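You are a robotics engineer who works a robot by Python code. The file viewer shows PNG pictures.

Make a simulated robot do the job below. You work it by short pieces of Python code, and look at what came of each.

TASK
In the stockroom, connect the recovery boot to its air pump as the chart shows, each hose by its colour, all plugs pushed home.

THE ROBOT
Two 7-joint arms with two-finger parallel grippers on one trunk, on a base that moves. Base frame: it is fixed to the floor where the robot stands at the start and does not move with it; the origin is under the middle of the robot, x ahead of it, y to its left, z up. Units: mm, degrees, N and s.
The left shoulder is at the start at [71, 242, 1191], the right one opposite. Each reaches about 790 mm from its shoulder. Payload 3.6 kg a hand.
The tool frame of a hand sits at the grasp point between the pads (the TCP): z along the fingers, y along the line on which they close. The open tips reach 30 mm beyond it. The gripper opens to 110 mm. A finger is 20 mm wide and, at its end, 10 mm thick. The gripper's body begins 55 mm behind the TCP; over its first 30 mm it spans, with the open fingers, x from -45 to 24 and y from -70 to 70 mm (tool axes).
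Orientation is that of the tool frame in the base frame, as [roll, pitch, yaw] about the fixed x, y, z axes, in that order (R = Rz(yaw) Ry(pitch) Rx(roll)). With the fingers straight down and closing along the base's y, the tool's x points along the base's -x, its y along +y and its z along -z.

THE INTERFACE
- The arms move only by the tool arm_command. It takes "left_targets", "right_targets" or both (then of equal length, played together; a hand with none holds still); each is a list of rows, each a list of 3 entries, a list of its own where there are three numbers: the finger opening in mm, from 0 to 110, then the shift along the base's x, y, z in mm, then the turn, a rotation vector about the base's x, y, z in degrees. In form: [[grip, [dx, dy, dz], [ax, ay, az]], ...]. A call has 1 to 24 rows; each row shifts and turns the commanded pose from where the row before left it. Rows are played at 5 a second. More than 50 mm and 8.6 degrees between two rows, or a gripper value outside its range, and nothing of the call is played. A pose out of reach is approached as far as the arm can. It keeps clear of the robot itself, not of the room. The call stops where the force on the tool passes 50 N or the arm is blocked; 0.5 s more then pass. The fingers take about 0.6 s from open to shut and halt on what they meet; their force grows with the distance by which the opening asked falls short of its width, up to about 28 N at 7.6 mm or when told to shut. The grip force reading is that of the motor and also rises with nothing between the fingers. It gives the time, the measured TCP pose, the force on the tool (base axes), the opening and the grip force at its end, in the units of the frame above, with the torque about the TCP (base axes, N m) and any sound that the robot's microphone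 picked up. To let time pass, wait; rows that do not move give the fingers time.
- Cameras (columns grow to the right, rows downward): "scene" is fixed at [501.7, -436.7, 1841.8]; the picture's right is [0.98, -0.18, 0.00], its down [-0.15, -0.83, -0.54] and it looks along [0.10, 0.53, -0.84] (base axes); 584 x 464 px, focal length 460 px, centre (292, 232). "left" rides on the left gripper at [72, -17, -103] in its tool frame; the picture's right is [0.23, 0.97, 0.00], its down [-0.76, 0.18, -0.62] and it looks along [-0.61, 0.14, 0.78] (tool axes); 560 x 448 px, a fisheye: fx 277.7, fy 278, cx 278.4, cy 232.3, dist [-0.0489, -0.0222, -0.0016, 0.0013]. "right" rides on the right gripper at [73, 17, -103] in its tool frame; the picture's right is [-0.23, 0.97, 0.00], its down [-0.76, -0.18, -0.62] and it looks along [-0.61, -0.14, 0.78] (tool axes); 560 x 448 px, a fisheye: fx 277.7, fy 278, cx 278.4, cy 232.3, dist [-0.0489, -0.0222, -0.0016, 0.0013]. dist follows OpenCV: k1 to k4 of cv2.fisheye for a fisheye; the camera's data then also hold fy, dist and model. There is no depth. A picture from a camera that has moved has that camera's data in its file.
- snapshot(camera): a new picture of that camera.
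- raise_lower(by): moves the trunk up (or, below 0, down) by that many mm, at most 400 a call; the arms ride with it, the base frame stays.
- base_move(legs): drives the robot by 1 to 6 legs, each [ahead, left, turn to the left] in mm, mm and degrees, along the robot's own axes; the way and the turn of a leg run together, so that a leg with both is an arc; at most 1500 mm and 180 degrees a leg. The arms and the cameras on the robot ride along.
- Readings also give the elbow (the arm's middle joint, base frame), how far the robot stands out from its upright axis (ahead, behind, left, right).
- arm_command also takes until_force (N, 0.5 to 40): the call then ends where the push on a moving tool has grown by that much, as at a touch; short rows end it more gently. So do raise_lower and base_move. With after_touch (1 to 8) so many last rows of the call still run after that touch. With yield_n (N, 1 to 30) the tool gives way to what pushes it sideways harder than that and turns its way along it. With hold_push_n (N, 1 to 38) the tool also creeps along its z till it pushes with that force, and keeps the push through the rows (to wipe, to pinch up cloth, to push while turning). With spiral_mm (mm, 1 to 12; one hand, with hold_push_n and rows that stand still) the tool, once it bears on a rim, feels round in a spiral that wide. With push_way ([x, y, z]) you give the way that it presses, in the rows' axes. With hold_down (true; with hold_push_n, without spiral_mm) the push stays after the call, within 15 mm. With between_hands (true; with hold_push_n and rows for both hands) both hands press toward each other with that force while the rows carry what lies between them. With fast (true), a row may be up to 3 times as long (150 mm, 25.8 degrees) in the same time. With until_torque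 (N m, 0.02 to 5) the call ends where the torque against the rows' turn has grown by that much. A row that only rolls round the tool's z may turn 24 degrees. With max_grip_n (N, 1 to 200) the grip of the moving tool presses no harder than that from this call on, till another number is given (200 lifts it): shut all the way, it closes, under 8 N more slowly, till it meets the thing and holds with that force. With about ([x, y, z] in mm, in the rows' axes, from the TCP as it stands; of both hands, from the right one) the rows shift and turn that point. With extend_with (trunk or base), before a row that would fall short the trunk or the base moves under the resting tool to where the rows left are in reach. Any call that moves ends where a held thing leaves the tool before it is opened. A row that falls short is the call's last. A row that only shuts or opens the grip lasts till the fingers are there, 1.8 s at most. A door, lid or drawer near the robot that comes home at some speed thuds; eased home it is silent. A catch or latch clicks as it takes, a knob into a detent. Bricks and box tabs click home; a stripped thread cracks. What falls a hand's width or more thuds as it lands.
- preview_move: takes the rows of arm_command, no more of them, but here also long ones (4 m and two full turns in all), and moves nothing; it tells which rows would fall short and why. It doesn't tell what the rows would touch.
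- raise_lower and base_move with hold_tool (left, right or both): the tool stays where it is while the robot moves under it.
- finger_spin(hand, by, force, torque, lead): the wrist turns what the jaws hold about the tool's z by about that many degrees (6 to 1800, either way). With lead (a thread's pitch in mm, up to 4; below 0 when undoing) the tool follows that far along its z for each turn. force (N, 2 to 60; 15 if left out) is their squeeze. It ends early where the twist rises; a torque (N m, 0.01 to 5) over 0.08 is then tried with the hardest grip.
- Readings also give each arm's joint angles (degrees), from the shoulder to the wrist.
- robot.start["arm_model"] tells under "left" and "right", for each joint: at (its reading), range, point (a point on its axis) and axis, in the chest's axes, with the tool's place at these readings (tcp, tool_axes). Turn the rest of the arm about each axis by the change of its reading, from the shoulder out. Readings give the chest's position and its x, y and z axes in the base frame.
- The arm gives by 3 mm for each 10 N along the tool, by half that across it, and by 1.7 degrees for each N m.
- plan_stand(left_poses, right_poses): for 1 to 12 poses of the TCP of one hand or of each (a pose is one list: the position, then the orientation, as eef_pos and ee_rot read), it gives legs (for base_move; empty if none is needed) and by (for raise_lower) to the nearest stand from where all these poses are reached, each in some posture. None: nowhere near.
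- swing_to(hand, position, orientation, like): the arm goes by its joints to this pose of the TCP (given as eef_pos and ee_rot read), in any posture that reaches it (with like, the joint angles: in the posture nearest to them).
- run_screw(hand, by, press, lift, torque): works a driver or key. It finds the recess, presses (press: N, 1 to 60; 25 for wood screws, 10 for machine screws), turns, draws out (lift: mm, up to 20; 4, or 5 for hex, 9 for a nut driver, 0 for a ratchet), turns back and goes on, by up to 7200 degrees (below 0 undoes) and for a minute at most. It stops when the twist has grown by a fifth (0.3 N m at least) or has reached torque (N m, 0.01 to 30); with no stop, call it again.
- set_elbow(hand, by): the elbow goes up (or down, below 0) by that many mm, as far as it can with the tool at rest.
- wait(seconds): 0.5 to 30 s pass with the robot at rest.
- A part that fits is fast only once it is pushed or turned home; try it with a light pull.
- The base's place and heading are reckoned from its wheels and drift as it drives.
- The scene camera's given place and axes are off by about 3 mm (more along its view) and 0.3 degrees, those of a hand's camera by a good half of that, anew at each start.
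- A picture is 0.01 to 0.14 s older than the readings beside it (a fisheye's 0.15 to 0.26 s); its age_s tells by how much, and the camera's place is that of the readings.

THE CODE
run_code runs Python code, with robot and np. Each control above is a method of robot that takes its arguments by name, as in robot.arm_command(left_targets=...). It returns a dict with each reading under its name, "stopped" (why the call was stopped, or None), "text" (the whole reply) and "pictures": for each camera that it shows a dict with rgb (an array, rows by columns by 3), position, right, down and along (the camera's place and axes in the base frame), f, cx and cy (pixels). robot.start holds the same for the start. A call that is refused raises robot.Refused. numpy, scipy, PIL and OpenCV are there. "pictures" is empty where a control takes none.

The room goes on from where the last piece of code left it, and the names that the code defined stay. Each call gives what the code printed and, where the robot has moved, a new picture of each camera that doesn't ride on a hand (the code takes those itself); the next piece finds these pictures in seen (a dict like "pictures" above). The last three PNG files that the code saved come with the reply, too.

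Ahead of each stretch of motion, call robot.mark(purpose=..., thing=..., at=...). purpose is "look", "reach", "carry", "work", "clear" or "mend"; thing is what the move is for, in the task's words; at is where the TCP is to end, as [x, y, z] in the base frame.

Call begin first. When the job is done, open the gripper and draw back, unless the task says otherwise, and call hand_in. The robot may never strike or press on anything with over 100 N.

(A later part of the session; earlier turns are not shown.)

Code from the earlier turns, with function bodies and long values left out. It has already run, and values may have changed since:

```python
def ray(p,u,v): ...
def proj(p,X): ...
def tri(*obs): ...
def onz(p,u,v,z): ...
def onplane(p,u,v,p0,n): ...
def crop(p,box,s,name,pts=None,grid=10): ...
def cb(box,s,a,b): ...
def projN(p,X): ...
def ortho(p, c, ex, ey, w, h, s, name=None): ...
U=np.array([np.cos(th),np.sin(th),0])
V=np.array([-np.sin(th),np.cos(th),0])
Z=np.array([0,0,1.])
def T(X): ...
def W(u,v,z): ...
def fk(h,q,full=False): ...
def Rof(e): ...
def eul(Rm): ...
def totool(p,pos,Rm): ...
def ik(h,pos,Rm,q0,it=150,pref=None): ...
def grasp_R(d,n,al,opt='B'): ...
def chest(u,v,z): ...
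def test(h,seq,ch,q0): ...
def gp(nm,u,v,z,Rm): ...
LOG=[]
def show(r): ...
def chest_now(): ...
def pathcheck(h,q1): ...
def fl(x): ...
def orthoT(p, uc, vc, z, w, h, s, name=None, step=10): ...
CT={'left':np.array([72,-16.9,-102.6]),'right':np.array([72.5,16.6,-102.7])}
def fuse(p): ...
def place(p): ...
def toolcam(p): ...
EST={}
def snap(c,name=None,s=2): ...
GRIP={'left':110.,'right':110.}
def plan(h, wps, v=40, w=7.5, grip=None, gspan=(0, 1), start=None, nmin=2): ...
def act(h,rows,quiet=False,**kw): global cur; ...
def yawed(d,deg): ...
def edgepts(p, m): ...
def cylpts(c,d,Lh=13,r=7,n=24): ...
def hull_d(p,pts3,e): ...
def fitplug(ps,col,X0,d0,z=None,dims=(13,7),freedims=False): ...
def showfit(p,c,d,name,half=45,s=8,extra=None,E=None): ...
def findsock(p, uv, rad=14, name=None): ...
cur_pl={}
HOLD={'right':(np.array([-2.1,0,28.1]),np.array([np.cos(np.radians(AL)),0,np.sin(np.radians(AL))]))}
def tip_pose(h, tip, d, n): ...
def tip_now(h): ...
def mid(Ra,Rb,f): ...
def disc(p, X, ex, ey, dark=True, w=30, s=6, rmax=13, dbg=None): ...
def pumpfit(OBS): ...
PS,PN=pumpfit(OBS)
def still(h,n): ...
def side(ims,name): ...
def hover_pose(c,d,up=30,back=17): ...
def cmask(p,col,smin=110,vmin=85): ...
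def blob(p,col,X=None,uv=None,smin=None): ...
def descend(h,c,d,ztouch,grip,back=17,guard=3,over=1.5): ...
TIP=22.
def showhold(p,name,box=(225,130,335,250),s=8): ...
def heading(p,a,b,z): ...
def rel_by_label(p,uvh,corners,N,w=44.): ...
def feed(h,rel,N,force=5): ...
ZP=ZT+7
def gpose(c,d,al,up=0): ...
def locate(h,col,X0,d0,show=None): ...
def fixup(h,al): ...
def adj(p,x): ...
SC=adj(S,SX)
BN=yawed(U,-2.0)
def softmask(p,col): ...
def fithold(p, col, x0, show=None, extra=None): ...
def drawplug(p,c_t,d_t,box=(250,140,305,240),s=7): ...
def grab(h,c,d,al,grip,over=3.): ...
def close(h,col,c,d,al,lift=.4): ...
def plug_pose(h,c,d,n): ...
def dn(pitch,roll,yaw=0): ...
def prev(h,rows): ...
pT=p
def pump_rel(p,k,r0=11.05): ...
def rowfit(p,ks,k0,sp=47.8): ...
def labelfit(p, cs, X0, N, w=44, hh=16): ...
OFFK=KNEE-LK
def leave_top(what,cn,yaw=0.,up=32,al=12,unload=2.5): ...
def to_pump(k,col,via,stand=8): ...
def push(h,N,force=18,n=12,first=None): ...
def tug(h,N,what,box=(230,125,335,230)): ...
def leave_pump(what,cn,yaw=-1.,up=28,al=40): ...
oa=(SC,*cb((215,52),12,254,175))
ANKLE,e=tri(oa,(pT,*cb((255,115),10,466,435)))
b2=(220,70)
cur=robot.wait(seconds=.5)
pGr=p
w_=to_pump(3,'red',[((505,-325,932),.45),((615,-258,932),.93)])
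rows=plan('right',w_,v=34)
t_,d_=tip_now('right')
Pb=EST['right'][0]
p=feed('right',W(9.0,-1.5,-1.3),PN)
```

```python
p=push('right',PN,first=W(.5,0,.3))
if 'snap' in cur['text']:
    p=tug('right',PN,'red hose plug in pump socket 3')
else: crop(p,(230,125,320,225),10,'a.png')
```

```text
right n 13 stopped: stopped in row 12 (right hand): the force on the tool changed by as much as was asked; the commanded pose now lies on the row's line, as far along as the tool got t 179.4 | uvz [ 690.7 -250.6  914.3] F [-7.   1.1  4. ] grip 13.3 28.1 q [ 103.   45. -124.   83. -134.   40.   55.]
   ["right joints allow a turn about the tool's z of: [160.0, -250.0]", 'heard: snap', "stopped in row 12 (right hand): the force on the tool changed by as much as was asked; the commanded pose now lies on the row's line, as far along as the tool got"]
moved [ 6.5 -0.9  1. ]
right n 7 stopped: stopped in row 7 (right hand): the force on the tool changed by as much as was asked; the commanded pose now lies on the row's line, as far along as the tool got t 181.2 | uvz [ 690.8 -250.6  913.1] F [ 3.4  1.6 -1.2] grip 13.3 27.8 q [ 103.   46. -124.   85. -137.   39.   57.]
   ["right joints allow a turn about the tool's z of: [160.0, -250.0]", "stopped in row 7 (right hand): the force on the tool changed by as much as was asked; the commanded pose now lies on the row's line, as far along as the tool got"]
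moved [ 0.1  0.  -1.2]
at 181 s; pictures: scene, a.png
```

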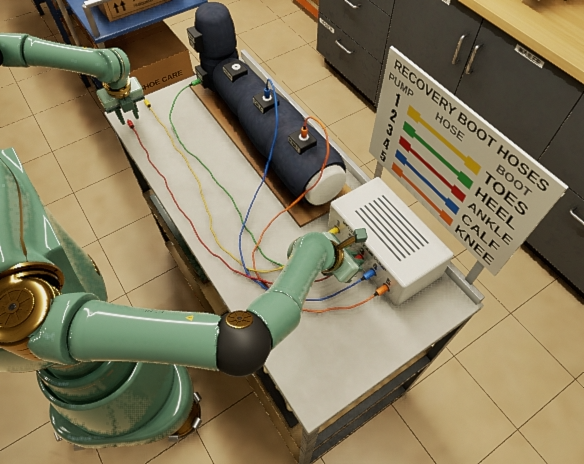

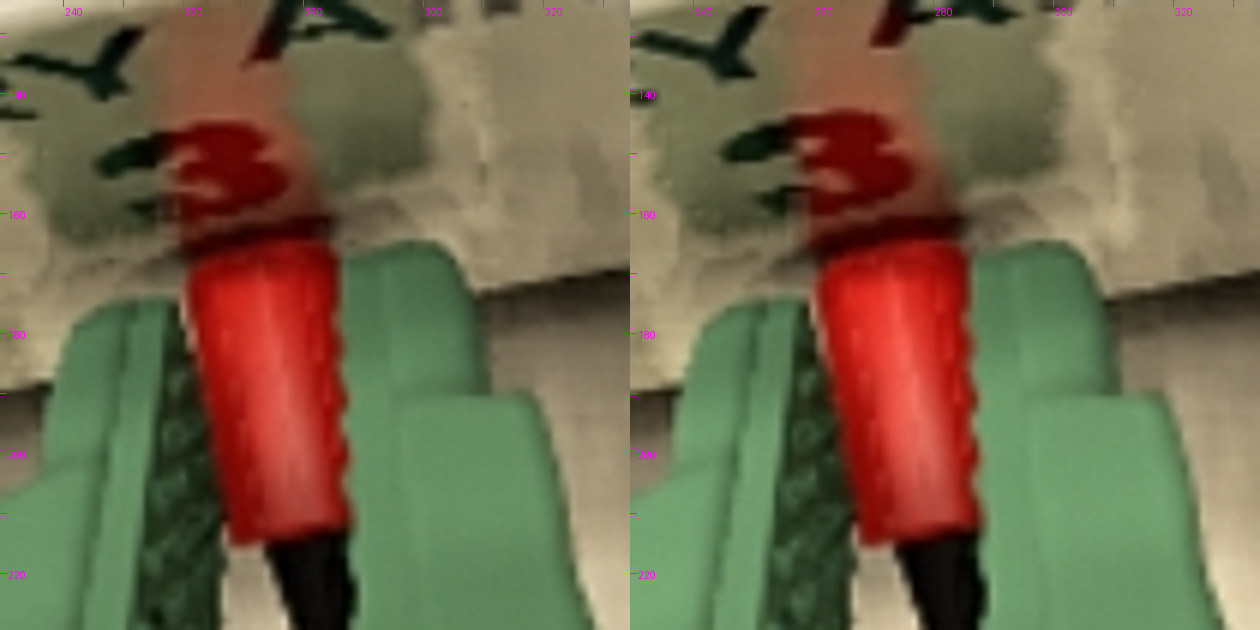

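```python
p0,R0=EST['right'];rest=W(560,-290,1020)
robot.mark(purpose='clear',thing='red hose plug in pump socket 3',at=fl(rest));GRIP['right']=28.
rows=[[28,fl(PN*.6),[0,0,0]]]+plan('right',[(p0+W(-10,0,34),R0),(rest,R0)],v=35,grip=110,gspan=(.3,1));prev('right',rows)
p=act('right',rows);crop(p,(0,0,560,448),2,'a.png',grid=20)
c,d,rms=locate('left','red',cur_pl['fred']+W(0,8,0),V)
crop(LOG[-1],(180,0,420,280),4,'c.png',pts=[c,c+22*d])
```

```text
every row is in reach
right n 9 stopped: None t 183.8 | uvz [ 558.8 -289.9 1019.8] F [-0.3 -0.3 -0.5] grip 110.0 0.0 q [ 123.   74. -124.  120. -141.   62.   43.]
   ["right joints allow a turn about the tool's z of: [130.0, -220.0]"]
red [454.5 506.5 857.7] yaw -2.6 rms 0.69
at 184 s; pictures: scene, a.png, c.png
```

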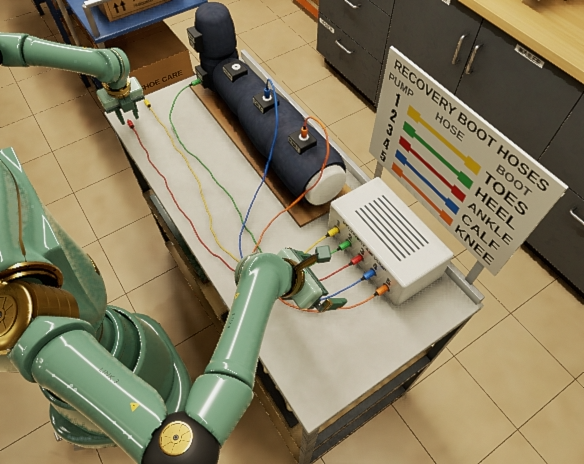

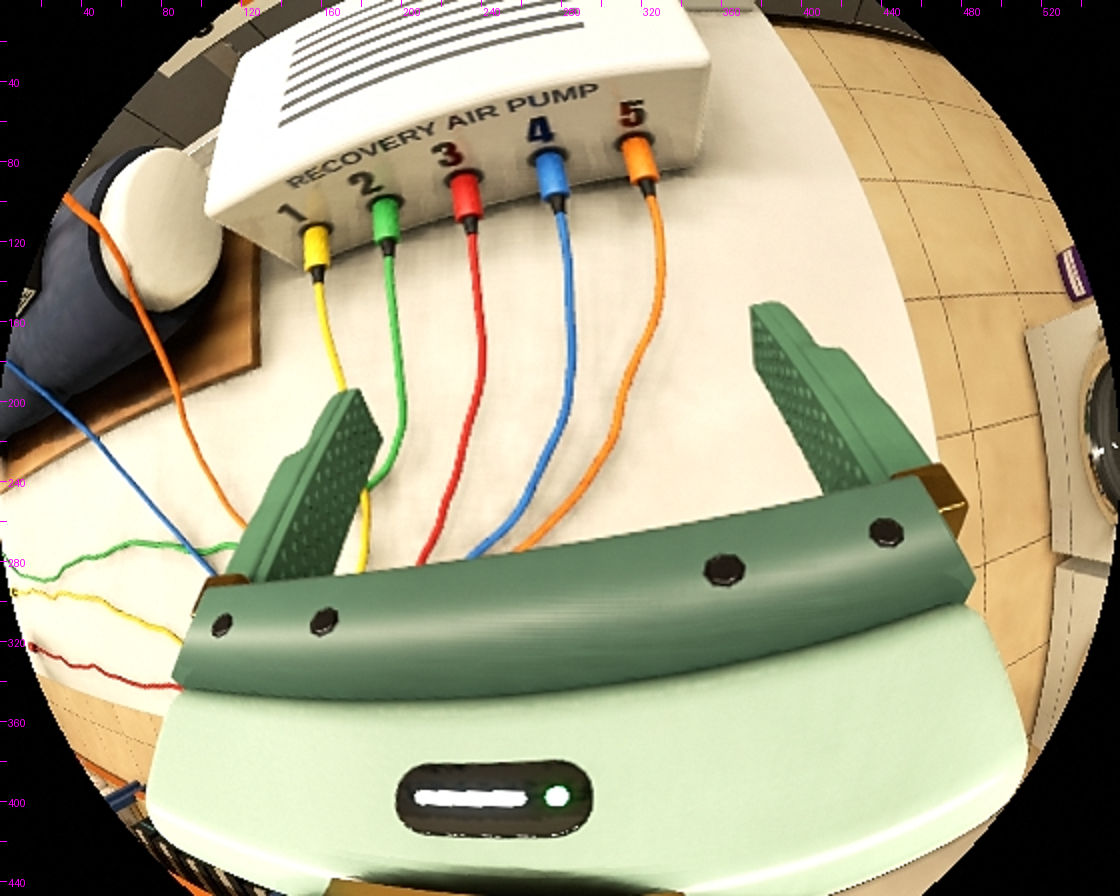

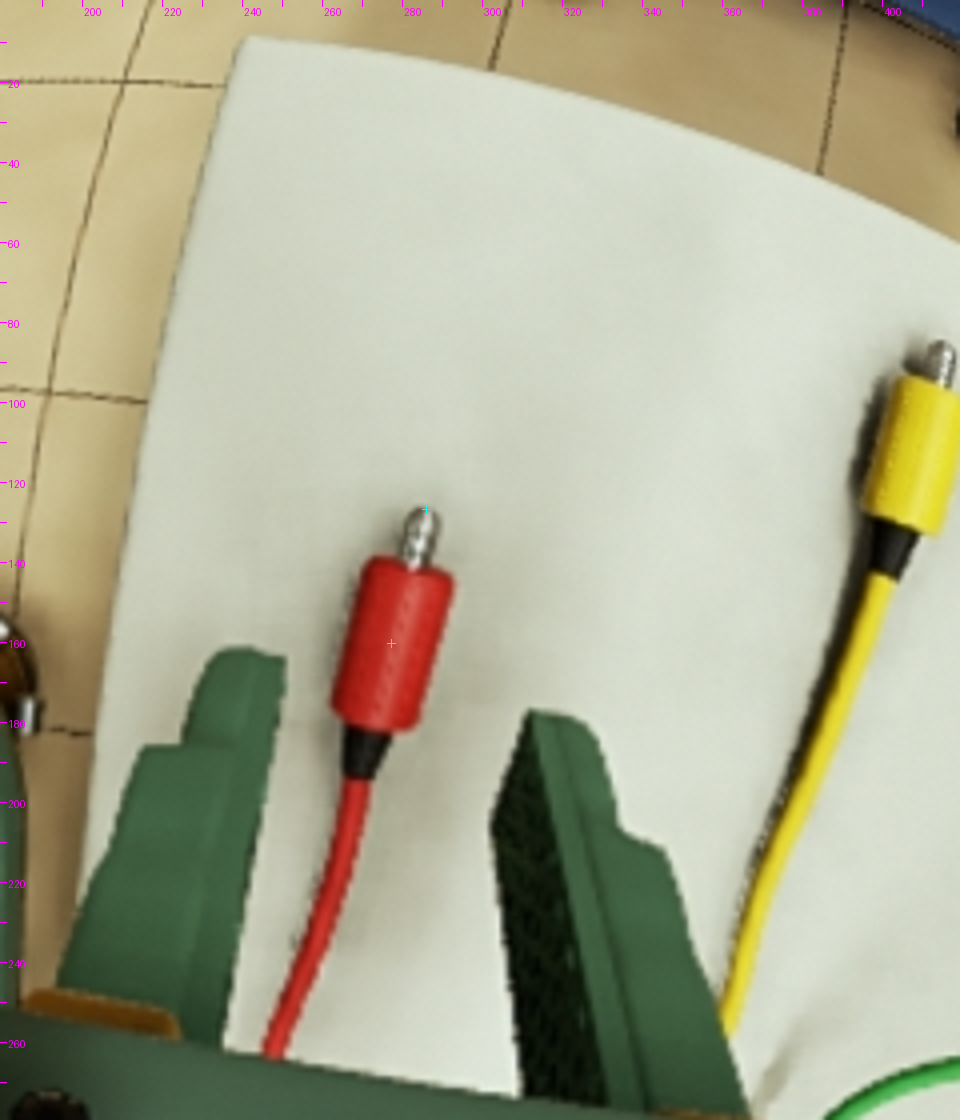

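```python
robot.mark(purpose='reach',thing='red hose, boot-end plug',at=fl(gpose(c,d,12)[0]))
p=grab('left',c,d,12,31.5,over=3.5)
assert cur['stopped']
pG=close('left','red',c,d,12);print(HOLD['left'])
p0,R0=EST['left'];c0=p0+R0@HOLD['left'][0];YK=-3
wps=[plug_pose('left',c0+W(3,-5,30),*dn(0,6,-2)),plug_pose('left',W(525,462,955),*dn(4,42)),plug_pose('left',W(605,410,1035),*dn(34,72)),plug_pose('left',W(685,378,1075),*dn(72,87,YK/2)),plug_pose('left',ANKLE+W(-10,1,44+TIP),*dn(90,90,YK))]
for a in wps: print(T(a[0]),'plug dir',T(a[1]@HOLD['left'][1]),'cam',T(a[0]+a[1]@CT['left']))
rows=plan('left',wps,v=36);print(len(rows));prev('left',rows)
```

```text
left n 11 stopped: stopped in row 10 (left hand): the force on the tool changed by as much as was asked; the commanded pose now lies on the row's line, as far along as the tool got t 186.4 | uvz [455.4 500.2 881.3] F [0.  0.9 1.5] grip 31.5 0.7 q [  70.   73.  -81.  109.   97. -100.  -23.]
   ["left joints allow a turn about the tool's z of: [150.0, -190.0]", "stopped in row 10 (left hand): the force on the tool changed by as much as was asked; the commanded pose now lies on the row's line, as far along as the tool got"]
in tool: along 6.7 side -0.1 table 849.9 yaw -1.4 rms 0.87
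left n 2 stopped: None t 187.3 | uvz [454.7 499.9 882.1] F [-0.1 -0.5 -0.7] grip 13.4 28.3 q [  70.   73.  -81.  109.   97. -100.  -23.]
   ["left joints allow a turn about the tool's z of: [150.0, -190.0]"]
(array([ 1.4,  0. , 25.5]), array([1. , 0. , 0.2]))
[455.2 495.  912. ] plug dir [0. 1. 0.] cam [ 428.1  545.1 1024.9]
[508.5 456.6 973.7] plug dir [ 0.   1.  -0.1] cam [ 418.8  510.8 1044.5]
[ 581.6  408.7 1045. ] plug dir [ 0.   0.8 -0.6] cam [ 466.7  460.4 1033.8]
[ 660.4  377.8 1081.7] plug dir [ 0.   0.3 -1. ] cam [ 544.5  385.7 1031.7]
[ 723.   369.5 1090.6] plug dir [ 0.  0. -1.] cam [ 606.9  358.7 1041.5]
20
every row is in reach
at 187 s; pictures: scene, b.png, a.png
```

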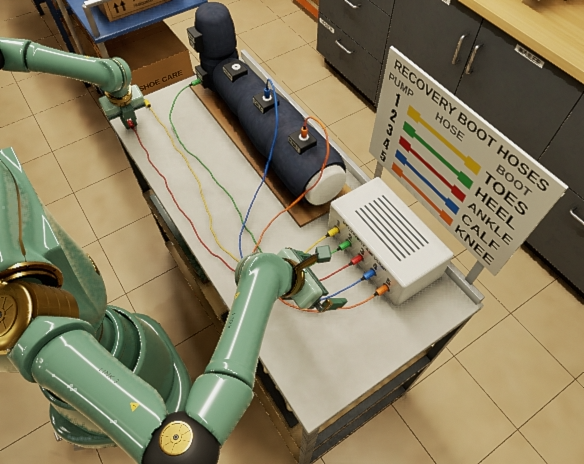

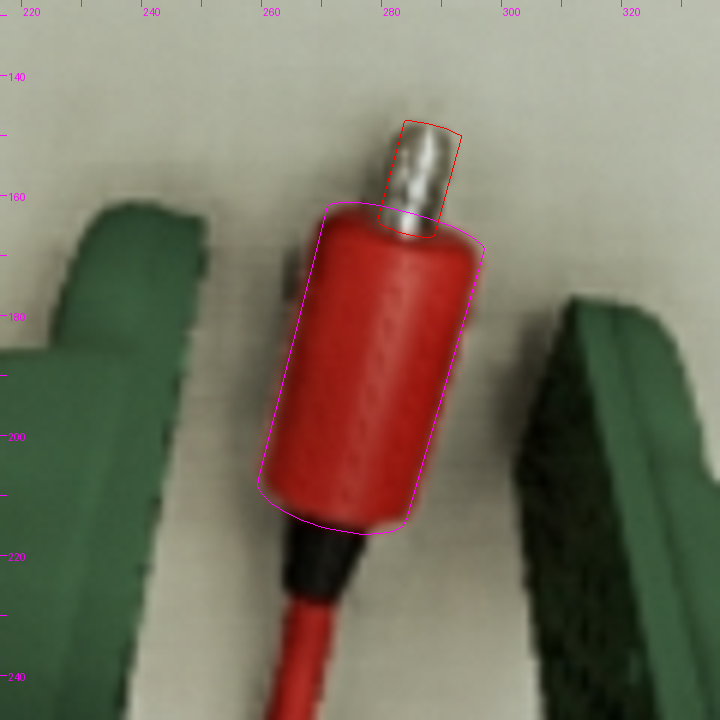

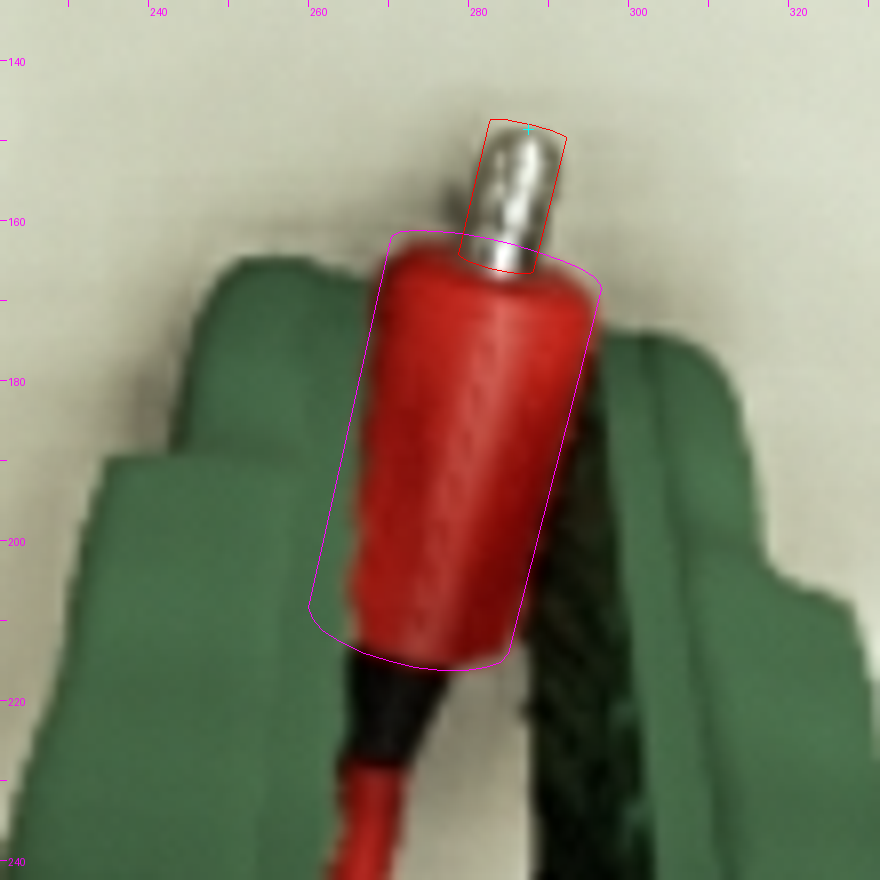

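```python
robot.mark(purpose='carry',thing="red hose plug to the boot's ANKLE socket",at=fl(plug_pose('left',ANKLE+12.5*Z,*dn(90,90,YK))[0]))
pA=act('left',rows)
Sx=snap('scene');crop(Sx,(150,10,400,330),3,'b.png')
crop(pA,(240,0,390,100),7,'a.png',pts=[ANKLE]);side([crop(pG,(245,135,305,255),8,None),crop(pA,(245,135,305,255),8,None)],'c.png')
```

```text
left n 20 stopped: None t 191.8 | uvz [ 721.8  369.9 1090.1] F [-0.4 -0.5 -0.5] grip 13.5 28.1 q [ 66.  50. -56.  97.  24. -49.  73.]
   ["left joints allow a turn about the tool's z of: [320.0, -200.0]"]
at 192 s; pictures: scene, b.png, a.png, c.png
```

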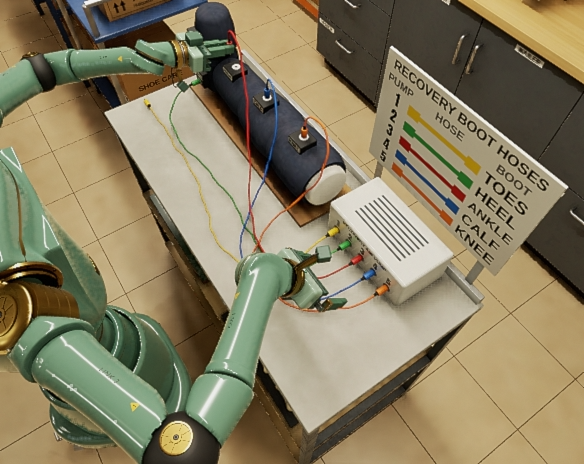

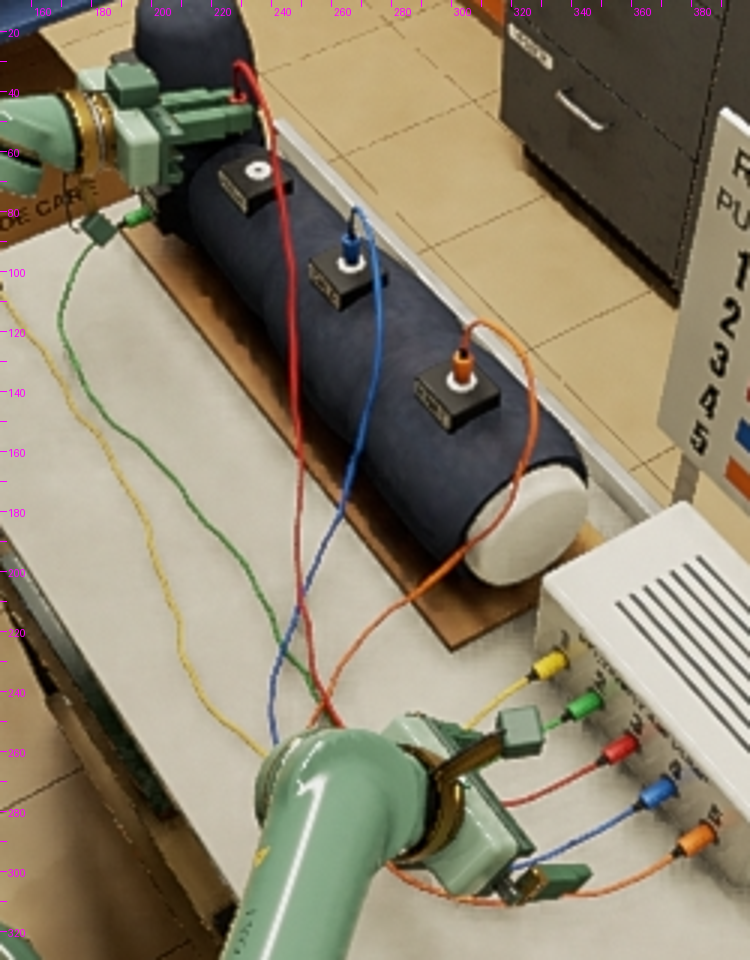

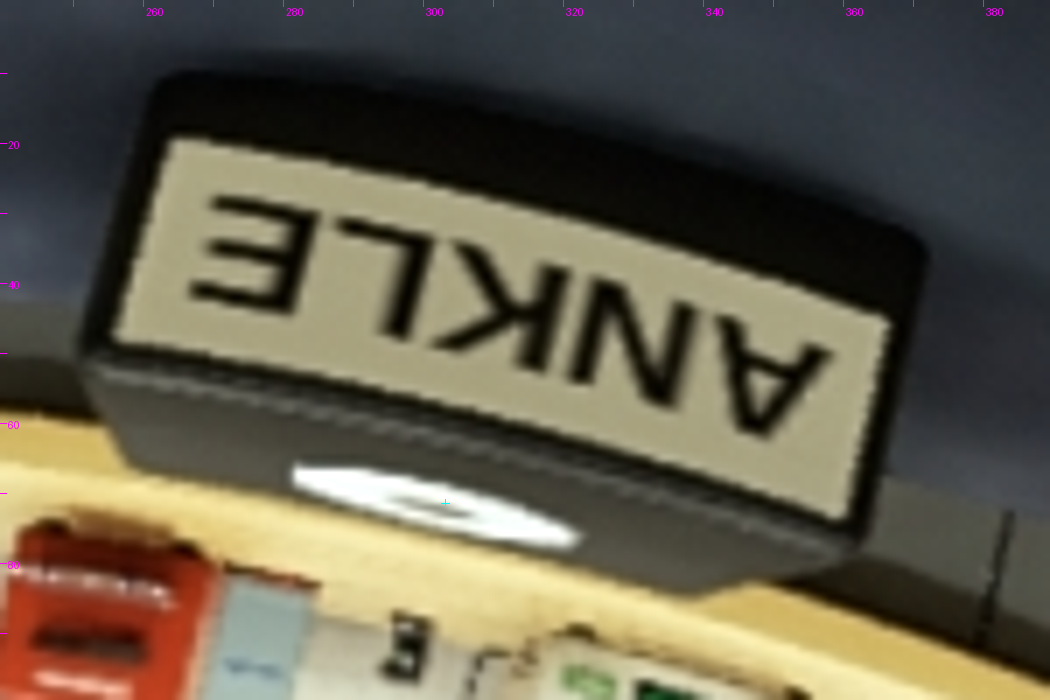

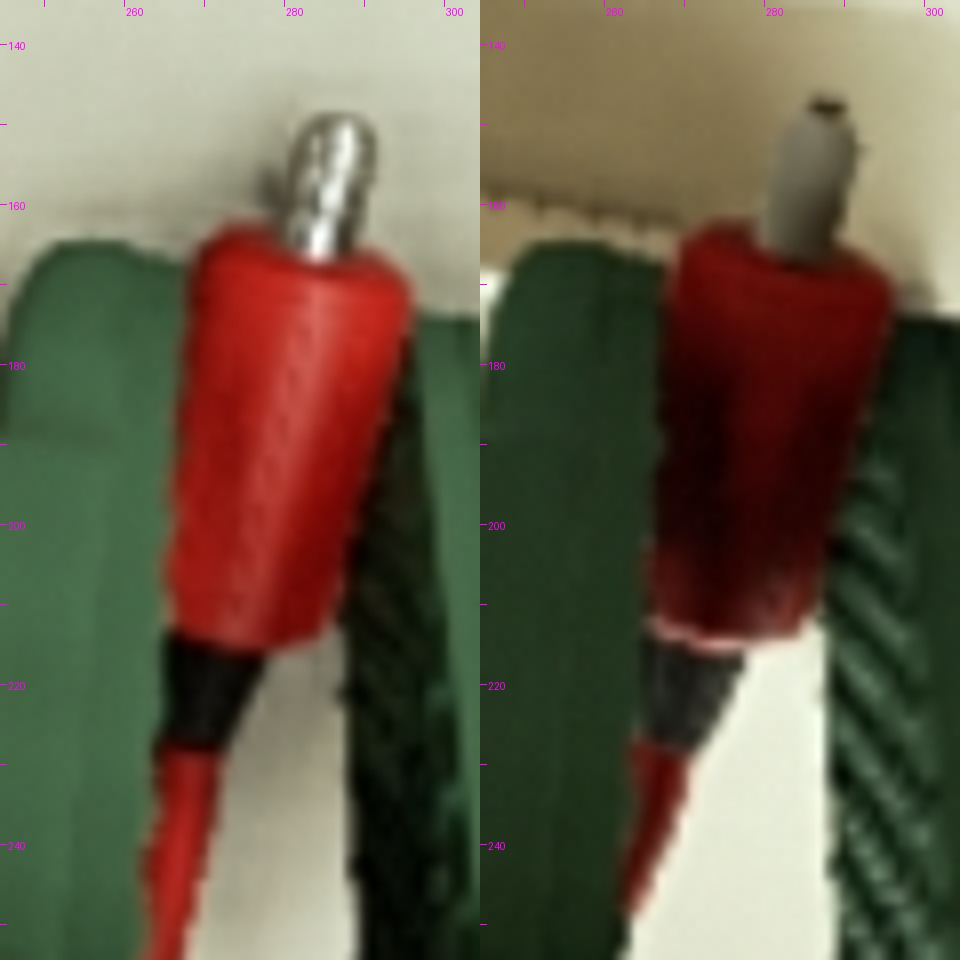

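```python
bk=(240,0)
LA=labelfit(pA,[cb(bk,7,*a) for a in[(111,340),(845,521),(892,320),(170,138)]],ANKLE-OFFK,BN,w=47.4)
uvh=cb(bk,7,436,507);X1=onplane(pA,*uvh,LA+OFFK,BN);X2=tri((pA,*uvh),oa)[0];print('by label',T(LA+OFFK),'ray on that plane',T(X1),'scene tri',T(X2))
assert np.linalg.norm(X1-X2)<4
ANKLE=X1-1.*U;OFFA=ANKLE-LA
dK,nK=dn(90,90,YK)
p=act('left',plan('left',[tip_pose('left',ANKLE+W(-1,0,22),dK,nK),tip_pose('left',ANKLE+6*Z,dK,nK)],v=16))
Sx=snap('scene');c_t,d_t=HOLD['left'];Pw,Rw=EST['left'];SCx={**SC,'rgb':Sx['rgb']}
crop(SCx,(210,35,260,90),16,'b.png',pts=[Pw+Rw@(c_t+s_*d_t) for s_ in(22,-12.5,-22.5)]+[ANKLE])
crop(p,(220,70,370,200),7,'a.png',pts=[ANKLE,LA]);pA2=p
```

```text
label [ 728.   367.2 1007.8] yaw 0.1 h 15.9 res [ 0.1 -0.3 -0.   0.3 -0.2  0.4  0.  -0.4  0.1]
by label [ 758.1  366.2 1018.5] ray on that plane [ 758.1  366.6 1018.3] scene tri [ 757.3  366.7 1018.5]
left n 4 stopped: None t 194.1 | uvz [ 733.1  368.  1052.3] F [ 0.8  0.8 -0.5] grip 13.5 28.1 q [ 61.  47. -55.  93.  16. -44.  74.]
   ["left joints allow a turn about the tool's z of: [320.0, -200.0]"]
at 194 s; pictures: scene, b.png, a.png
```

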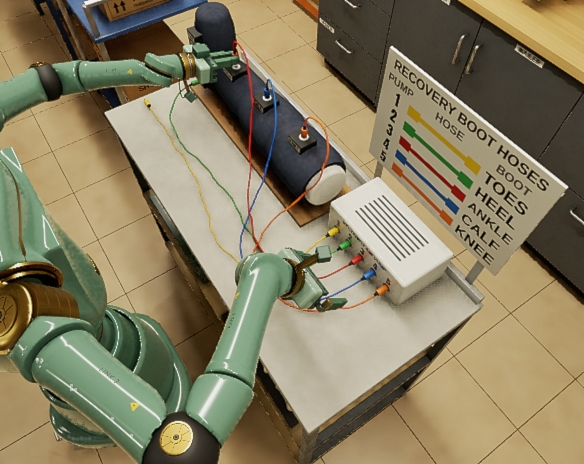

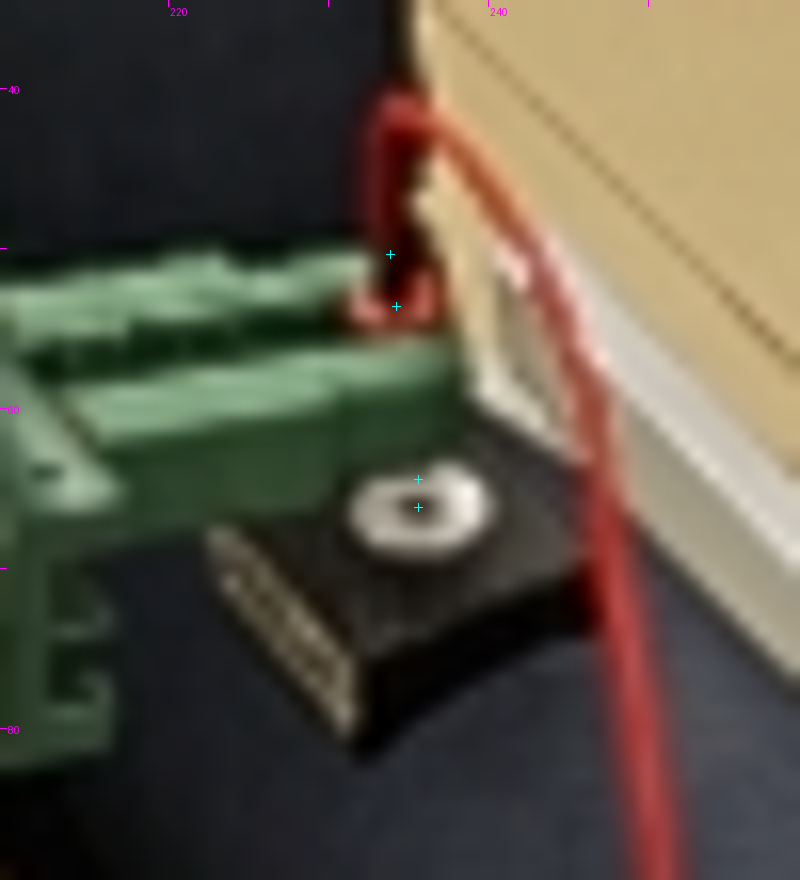

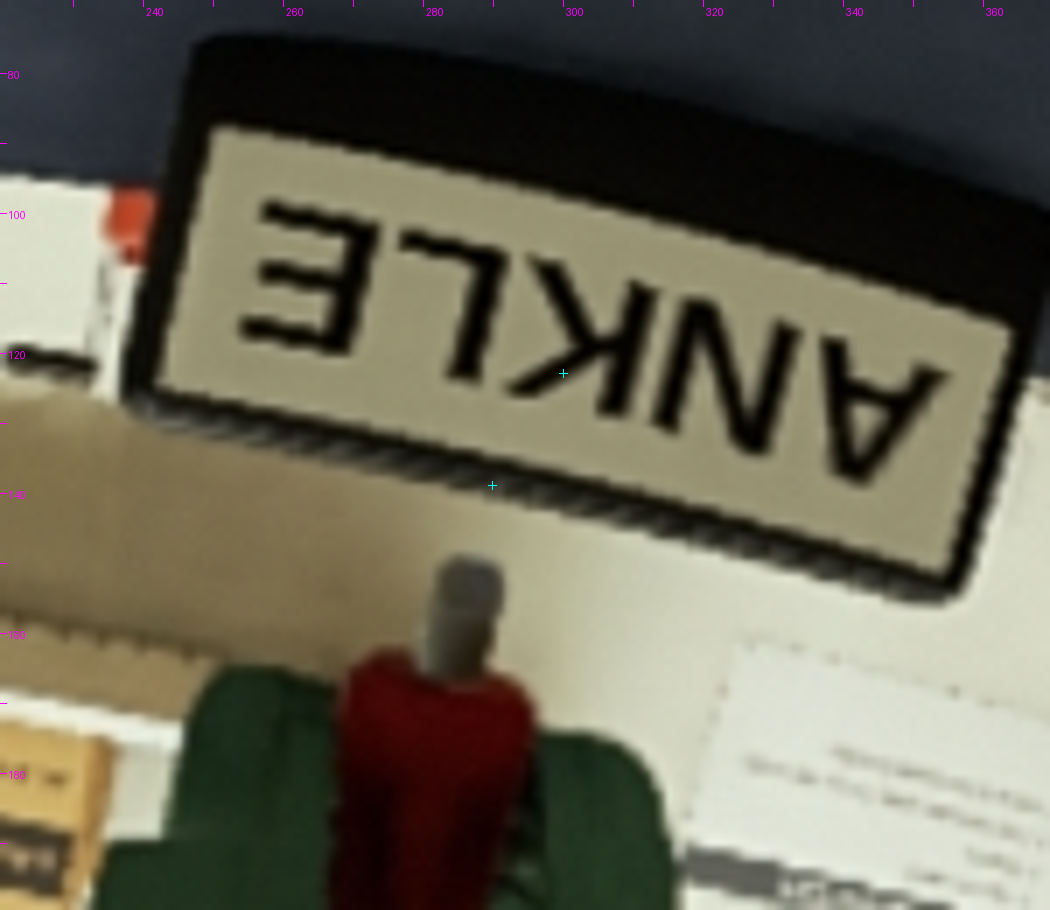

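```python
L2a=labelfit(pA2,[cb(b2,7,*a) for a in[(155,385),(950,579),(1014,331),(214,126)]],LA,BN,w=47.4)
t_,d_=tip_now('left');rel=L2a+OFFA-t_;print('rel',T(rel))
assert np.linalg.norm(rel[:2])<3
robot.mark(purpose='work',thing='push red hose plug home in the ANKLE socket',at=fl(EST['left'][0]-16*Z))
Pb=EST['left'][0];p=feed('left',rel,-Z);print('moved',T(EST['left'][0]-Pb))
crop(p,(220,85,370,215),7,'a.png')
```

```text
label [ 728.   368.6 1005.6] yaw 0.0 h 15.7 res [-0.   0.4 -0.2 -0.5  0.4  0.1 -0.   0.   0. ]
rel [-0.6  1.4 -7.6]
left n 11 stopped: stopped in row 10 (left hand): the force on the tool changed by as much as was asked; the commanded pose now lies on the row's line, as far along as the tool got t 196.6 | uvz [ 731.9  368.5 1042.6] F [ 0.6 -0.7 -0.9] grip 13.4 28.1 q [ 59.  46. -54.  92.  14. -43.  75.]
   ["left joints allow a turn about the tool's z of: [320.0, -200.0]", "stopped in row 10 (left hand): the force on the tool changed by as much as was asked; the commanded pose now lies on the row's line, as far along as the tool got"]
moved [-1.2  0.5 -9.8]
at 197 s; pictures: scene, a.png
```

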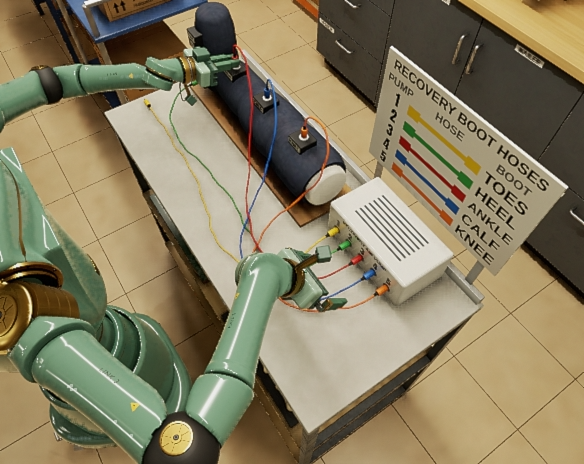

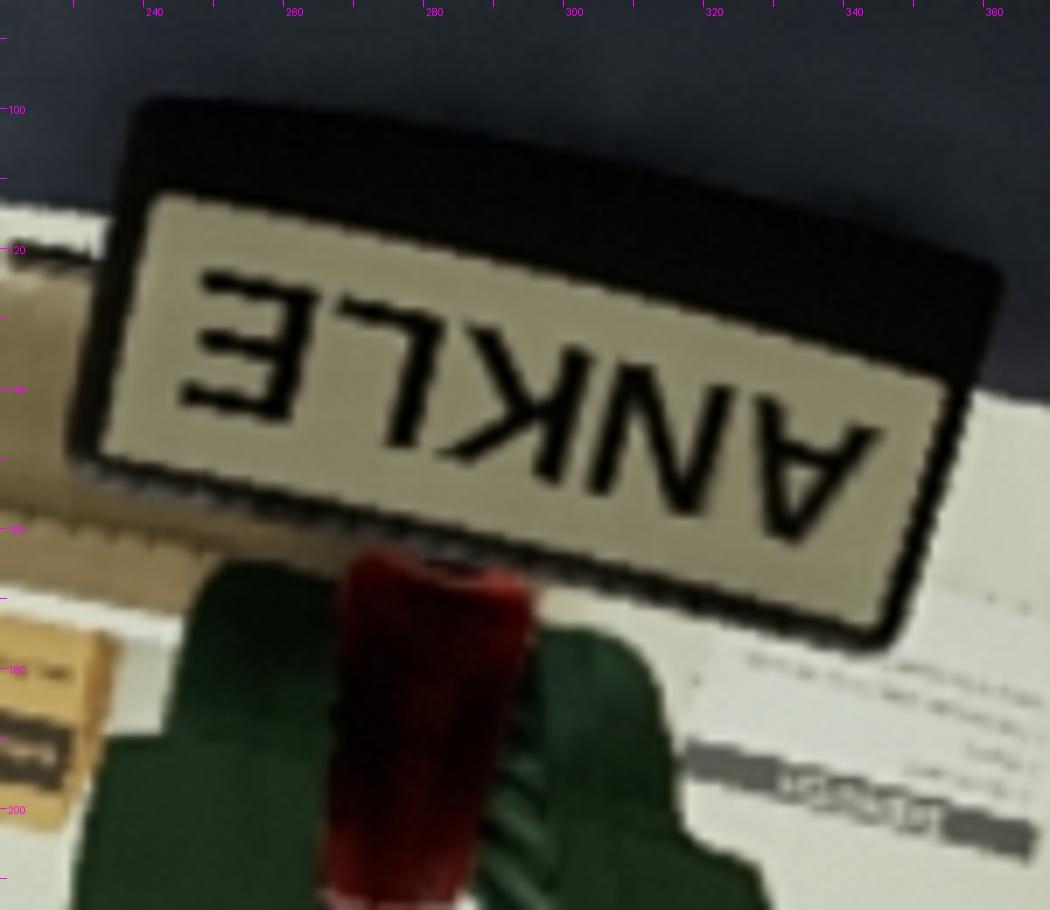

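```python
p=push('left',-Z,force=17,n=13)
if 'snap' in cur['text']:
    p=tug('left',-Z,'red hose plug in the ANKLE socket')
else: crop(p,(220,100,360,230),8,'a.png')
Sx=snap('scene');SCx={**SC,'rgb':Sx['rgb']}
cen,m=blob(SCx,'yellow',cur_pl['fyellow']);print(T(onz(SCx,*cen,ZP)),T(cur_pl['fyellow']))
crop(SCx,(100,0,290,200),5,'b.png')
```

```text
left n 13 stopped: stopped in row 13 (left hand): the force on the tool changed by as much as was asked; the commanded pose now lies on the row's line, as far along as the tool got t 199.7 | uvz [ 732.5  368.7 1036.4] F [-1.7 -1.   2.2] grip 13.4 27.9 q [ 58.  46. -53.  91.  12. -42.  75.]
   ["left joints allow a turn about the tool's z of: [320.0, -210.0]", 'heard: snap', "stopped in row 13 (left hand): the force on the tool changed by as much as was asked; the commanded pose now lies on the row's line, as far along as the tool got"]
moved [ 0.6  0.2 -6.2]
left n 6 stopped: stopped in row 6 (left hand): the force on the tool changed by as much as was asked; the commanded pose now lies on the row's line, as far along as the tool got t 201.4 | uvz [ 732.7  368.6 1036.7] F [ 0.8 -0.  -2.8] grip 13.4 27.8 q [ 59.  46. -54.  92.  14. -43.  74.]
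   ["left joints allow a turn about the tool's z of: [320.0, -210.0]", "stopped in row 6 (left hand): the force on the tool changed by as much as was asked; the commanded pose now lies on the row's line, as far along as the tool got"]
moved [ 0.2 -0.1  0.3]
[ 727.8 -140.9  857.7] [534.2 559.7 857.7]
at 201 s; pictures: scene, a.png, b.png
```

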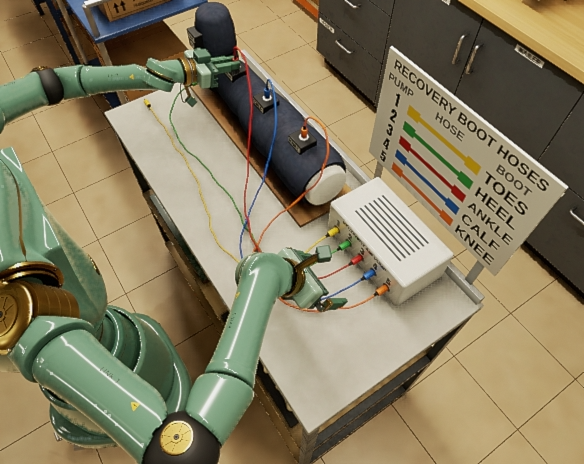

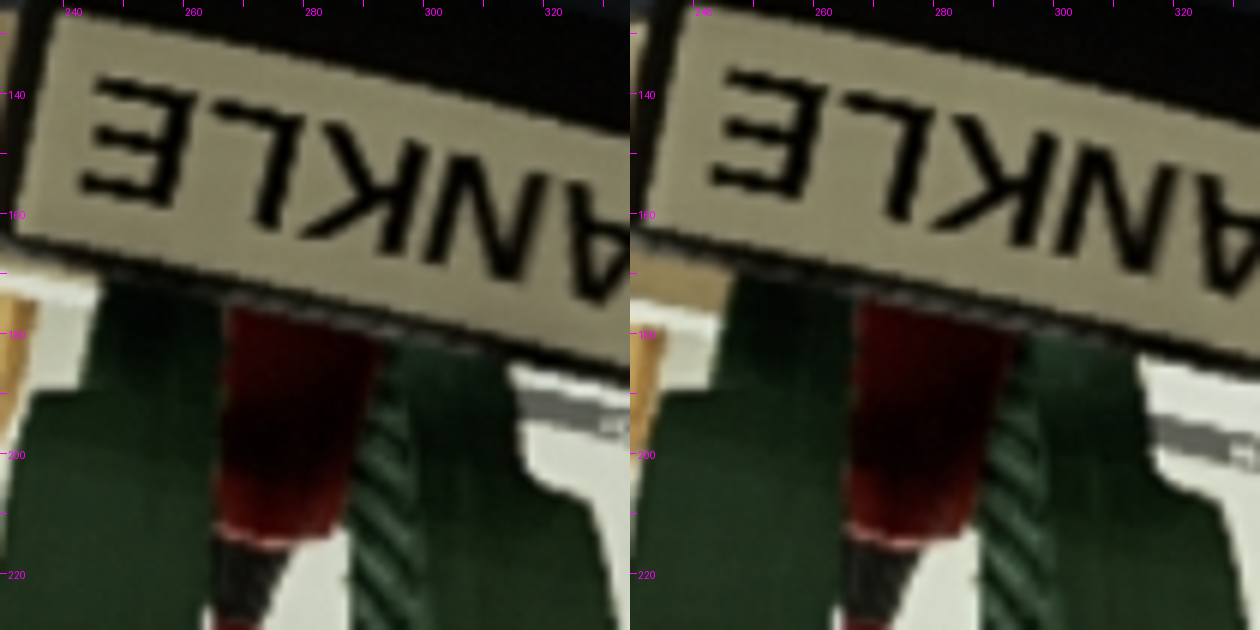

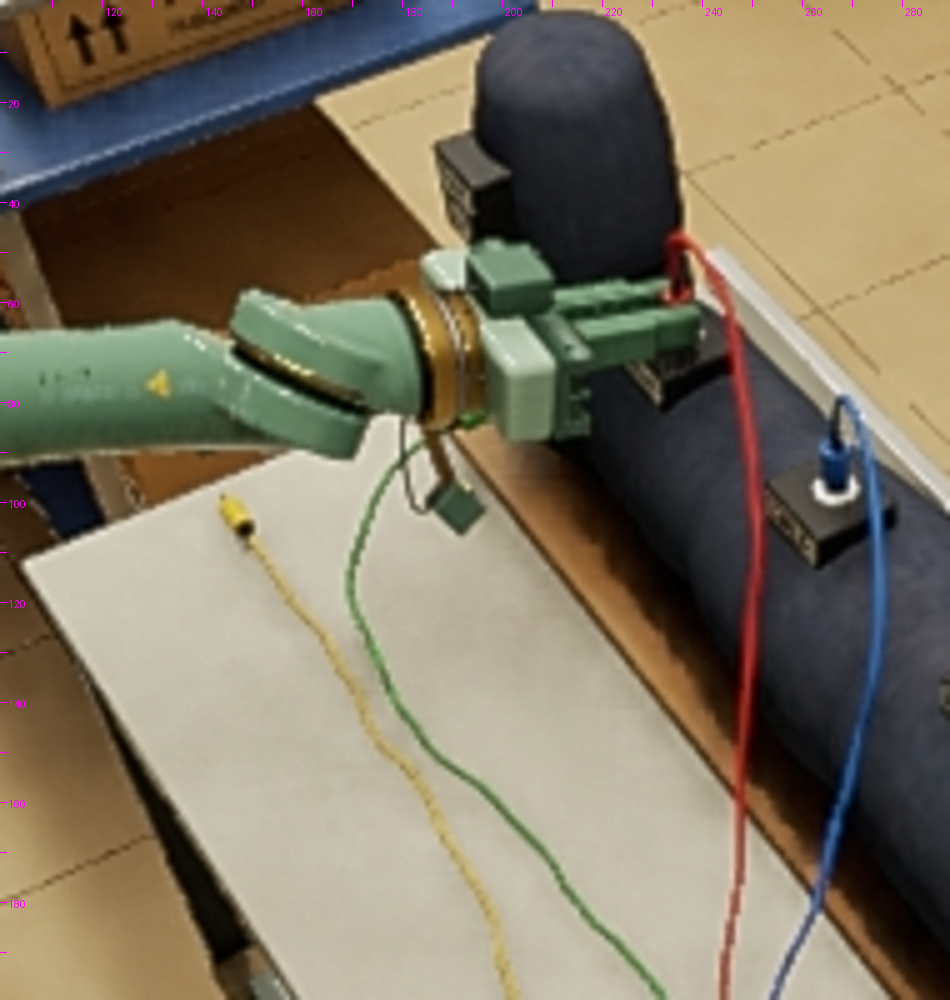

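```python
from PIL import Image
S=snap('scene');Image.fromarray(S['rgb']).resize((1168,928),Image.LANCZOS).save('s.png')
pl=snap('left');Image.fromarray(pl['rgb']).resize((1120,896),Image.LANCZOS).save('l.png')
Image.fromarray(pT['rgb']).resize((1120,896),Image.LANCZOS).save('t.png')
```

```text
at 201 s; pictures: s.png, l.png, t.png
```

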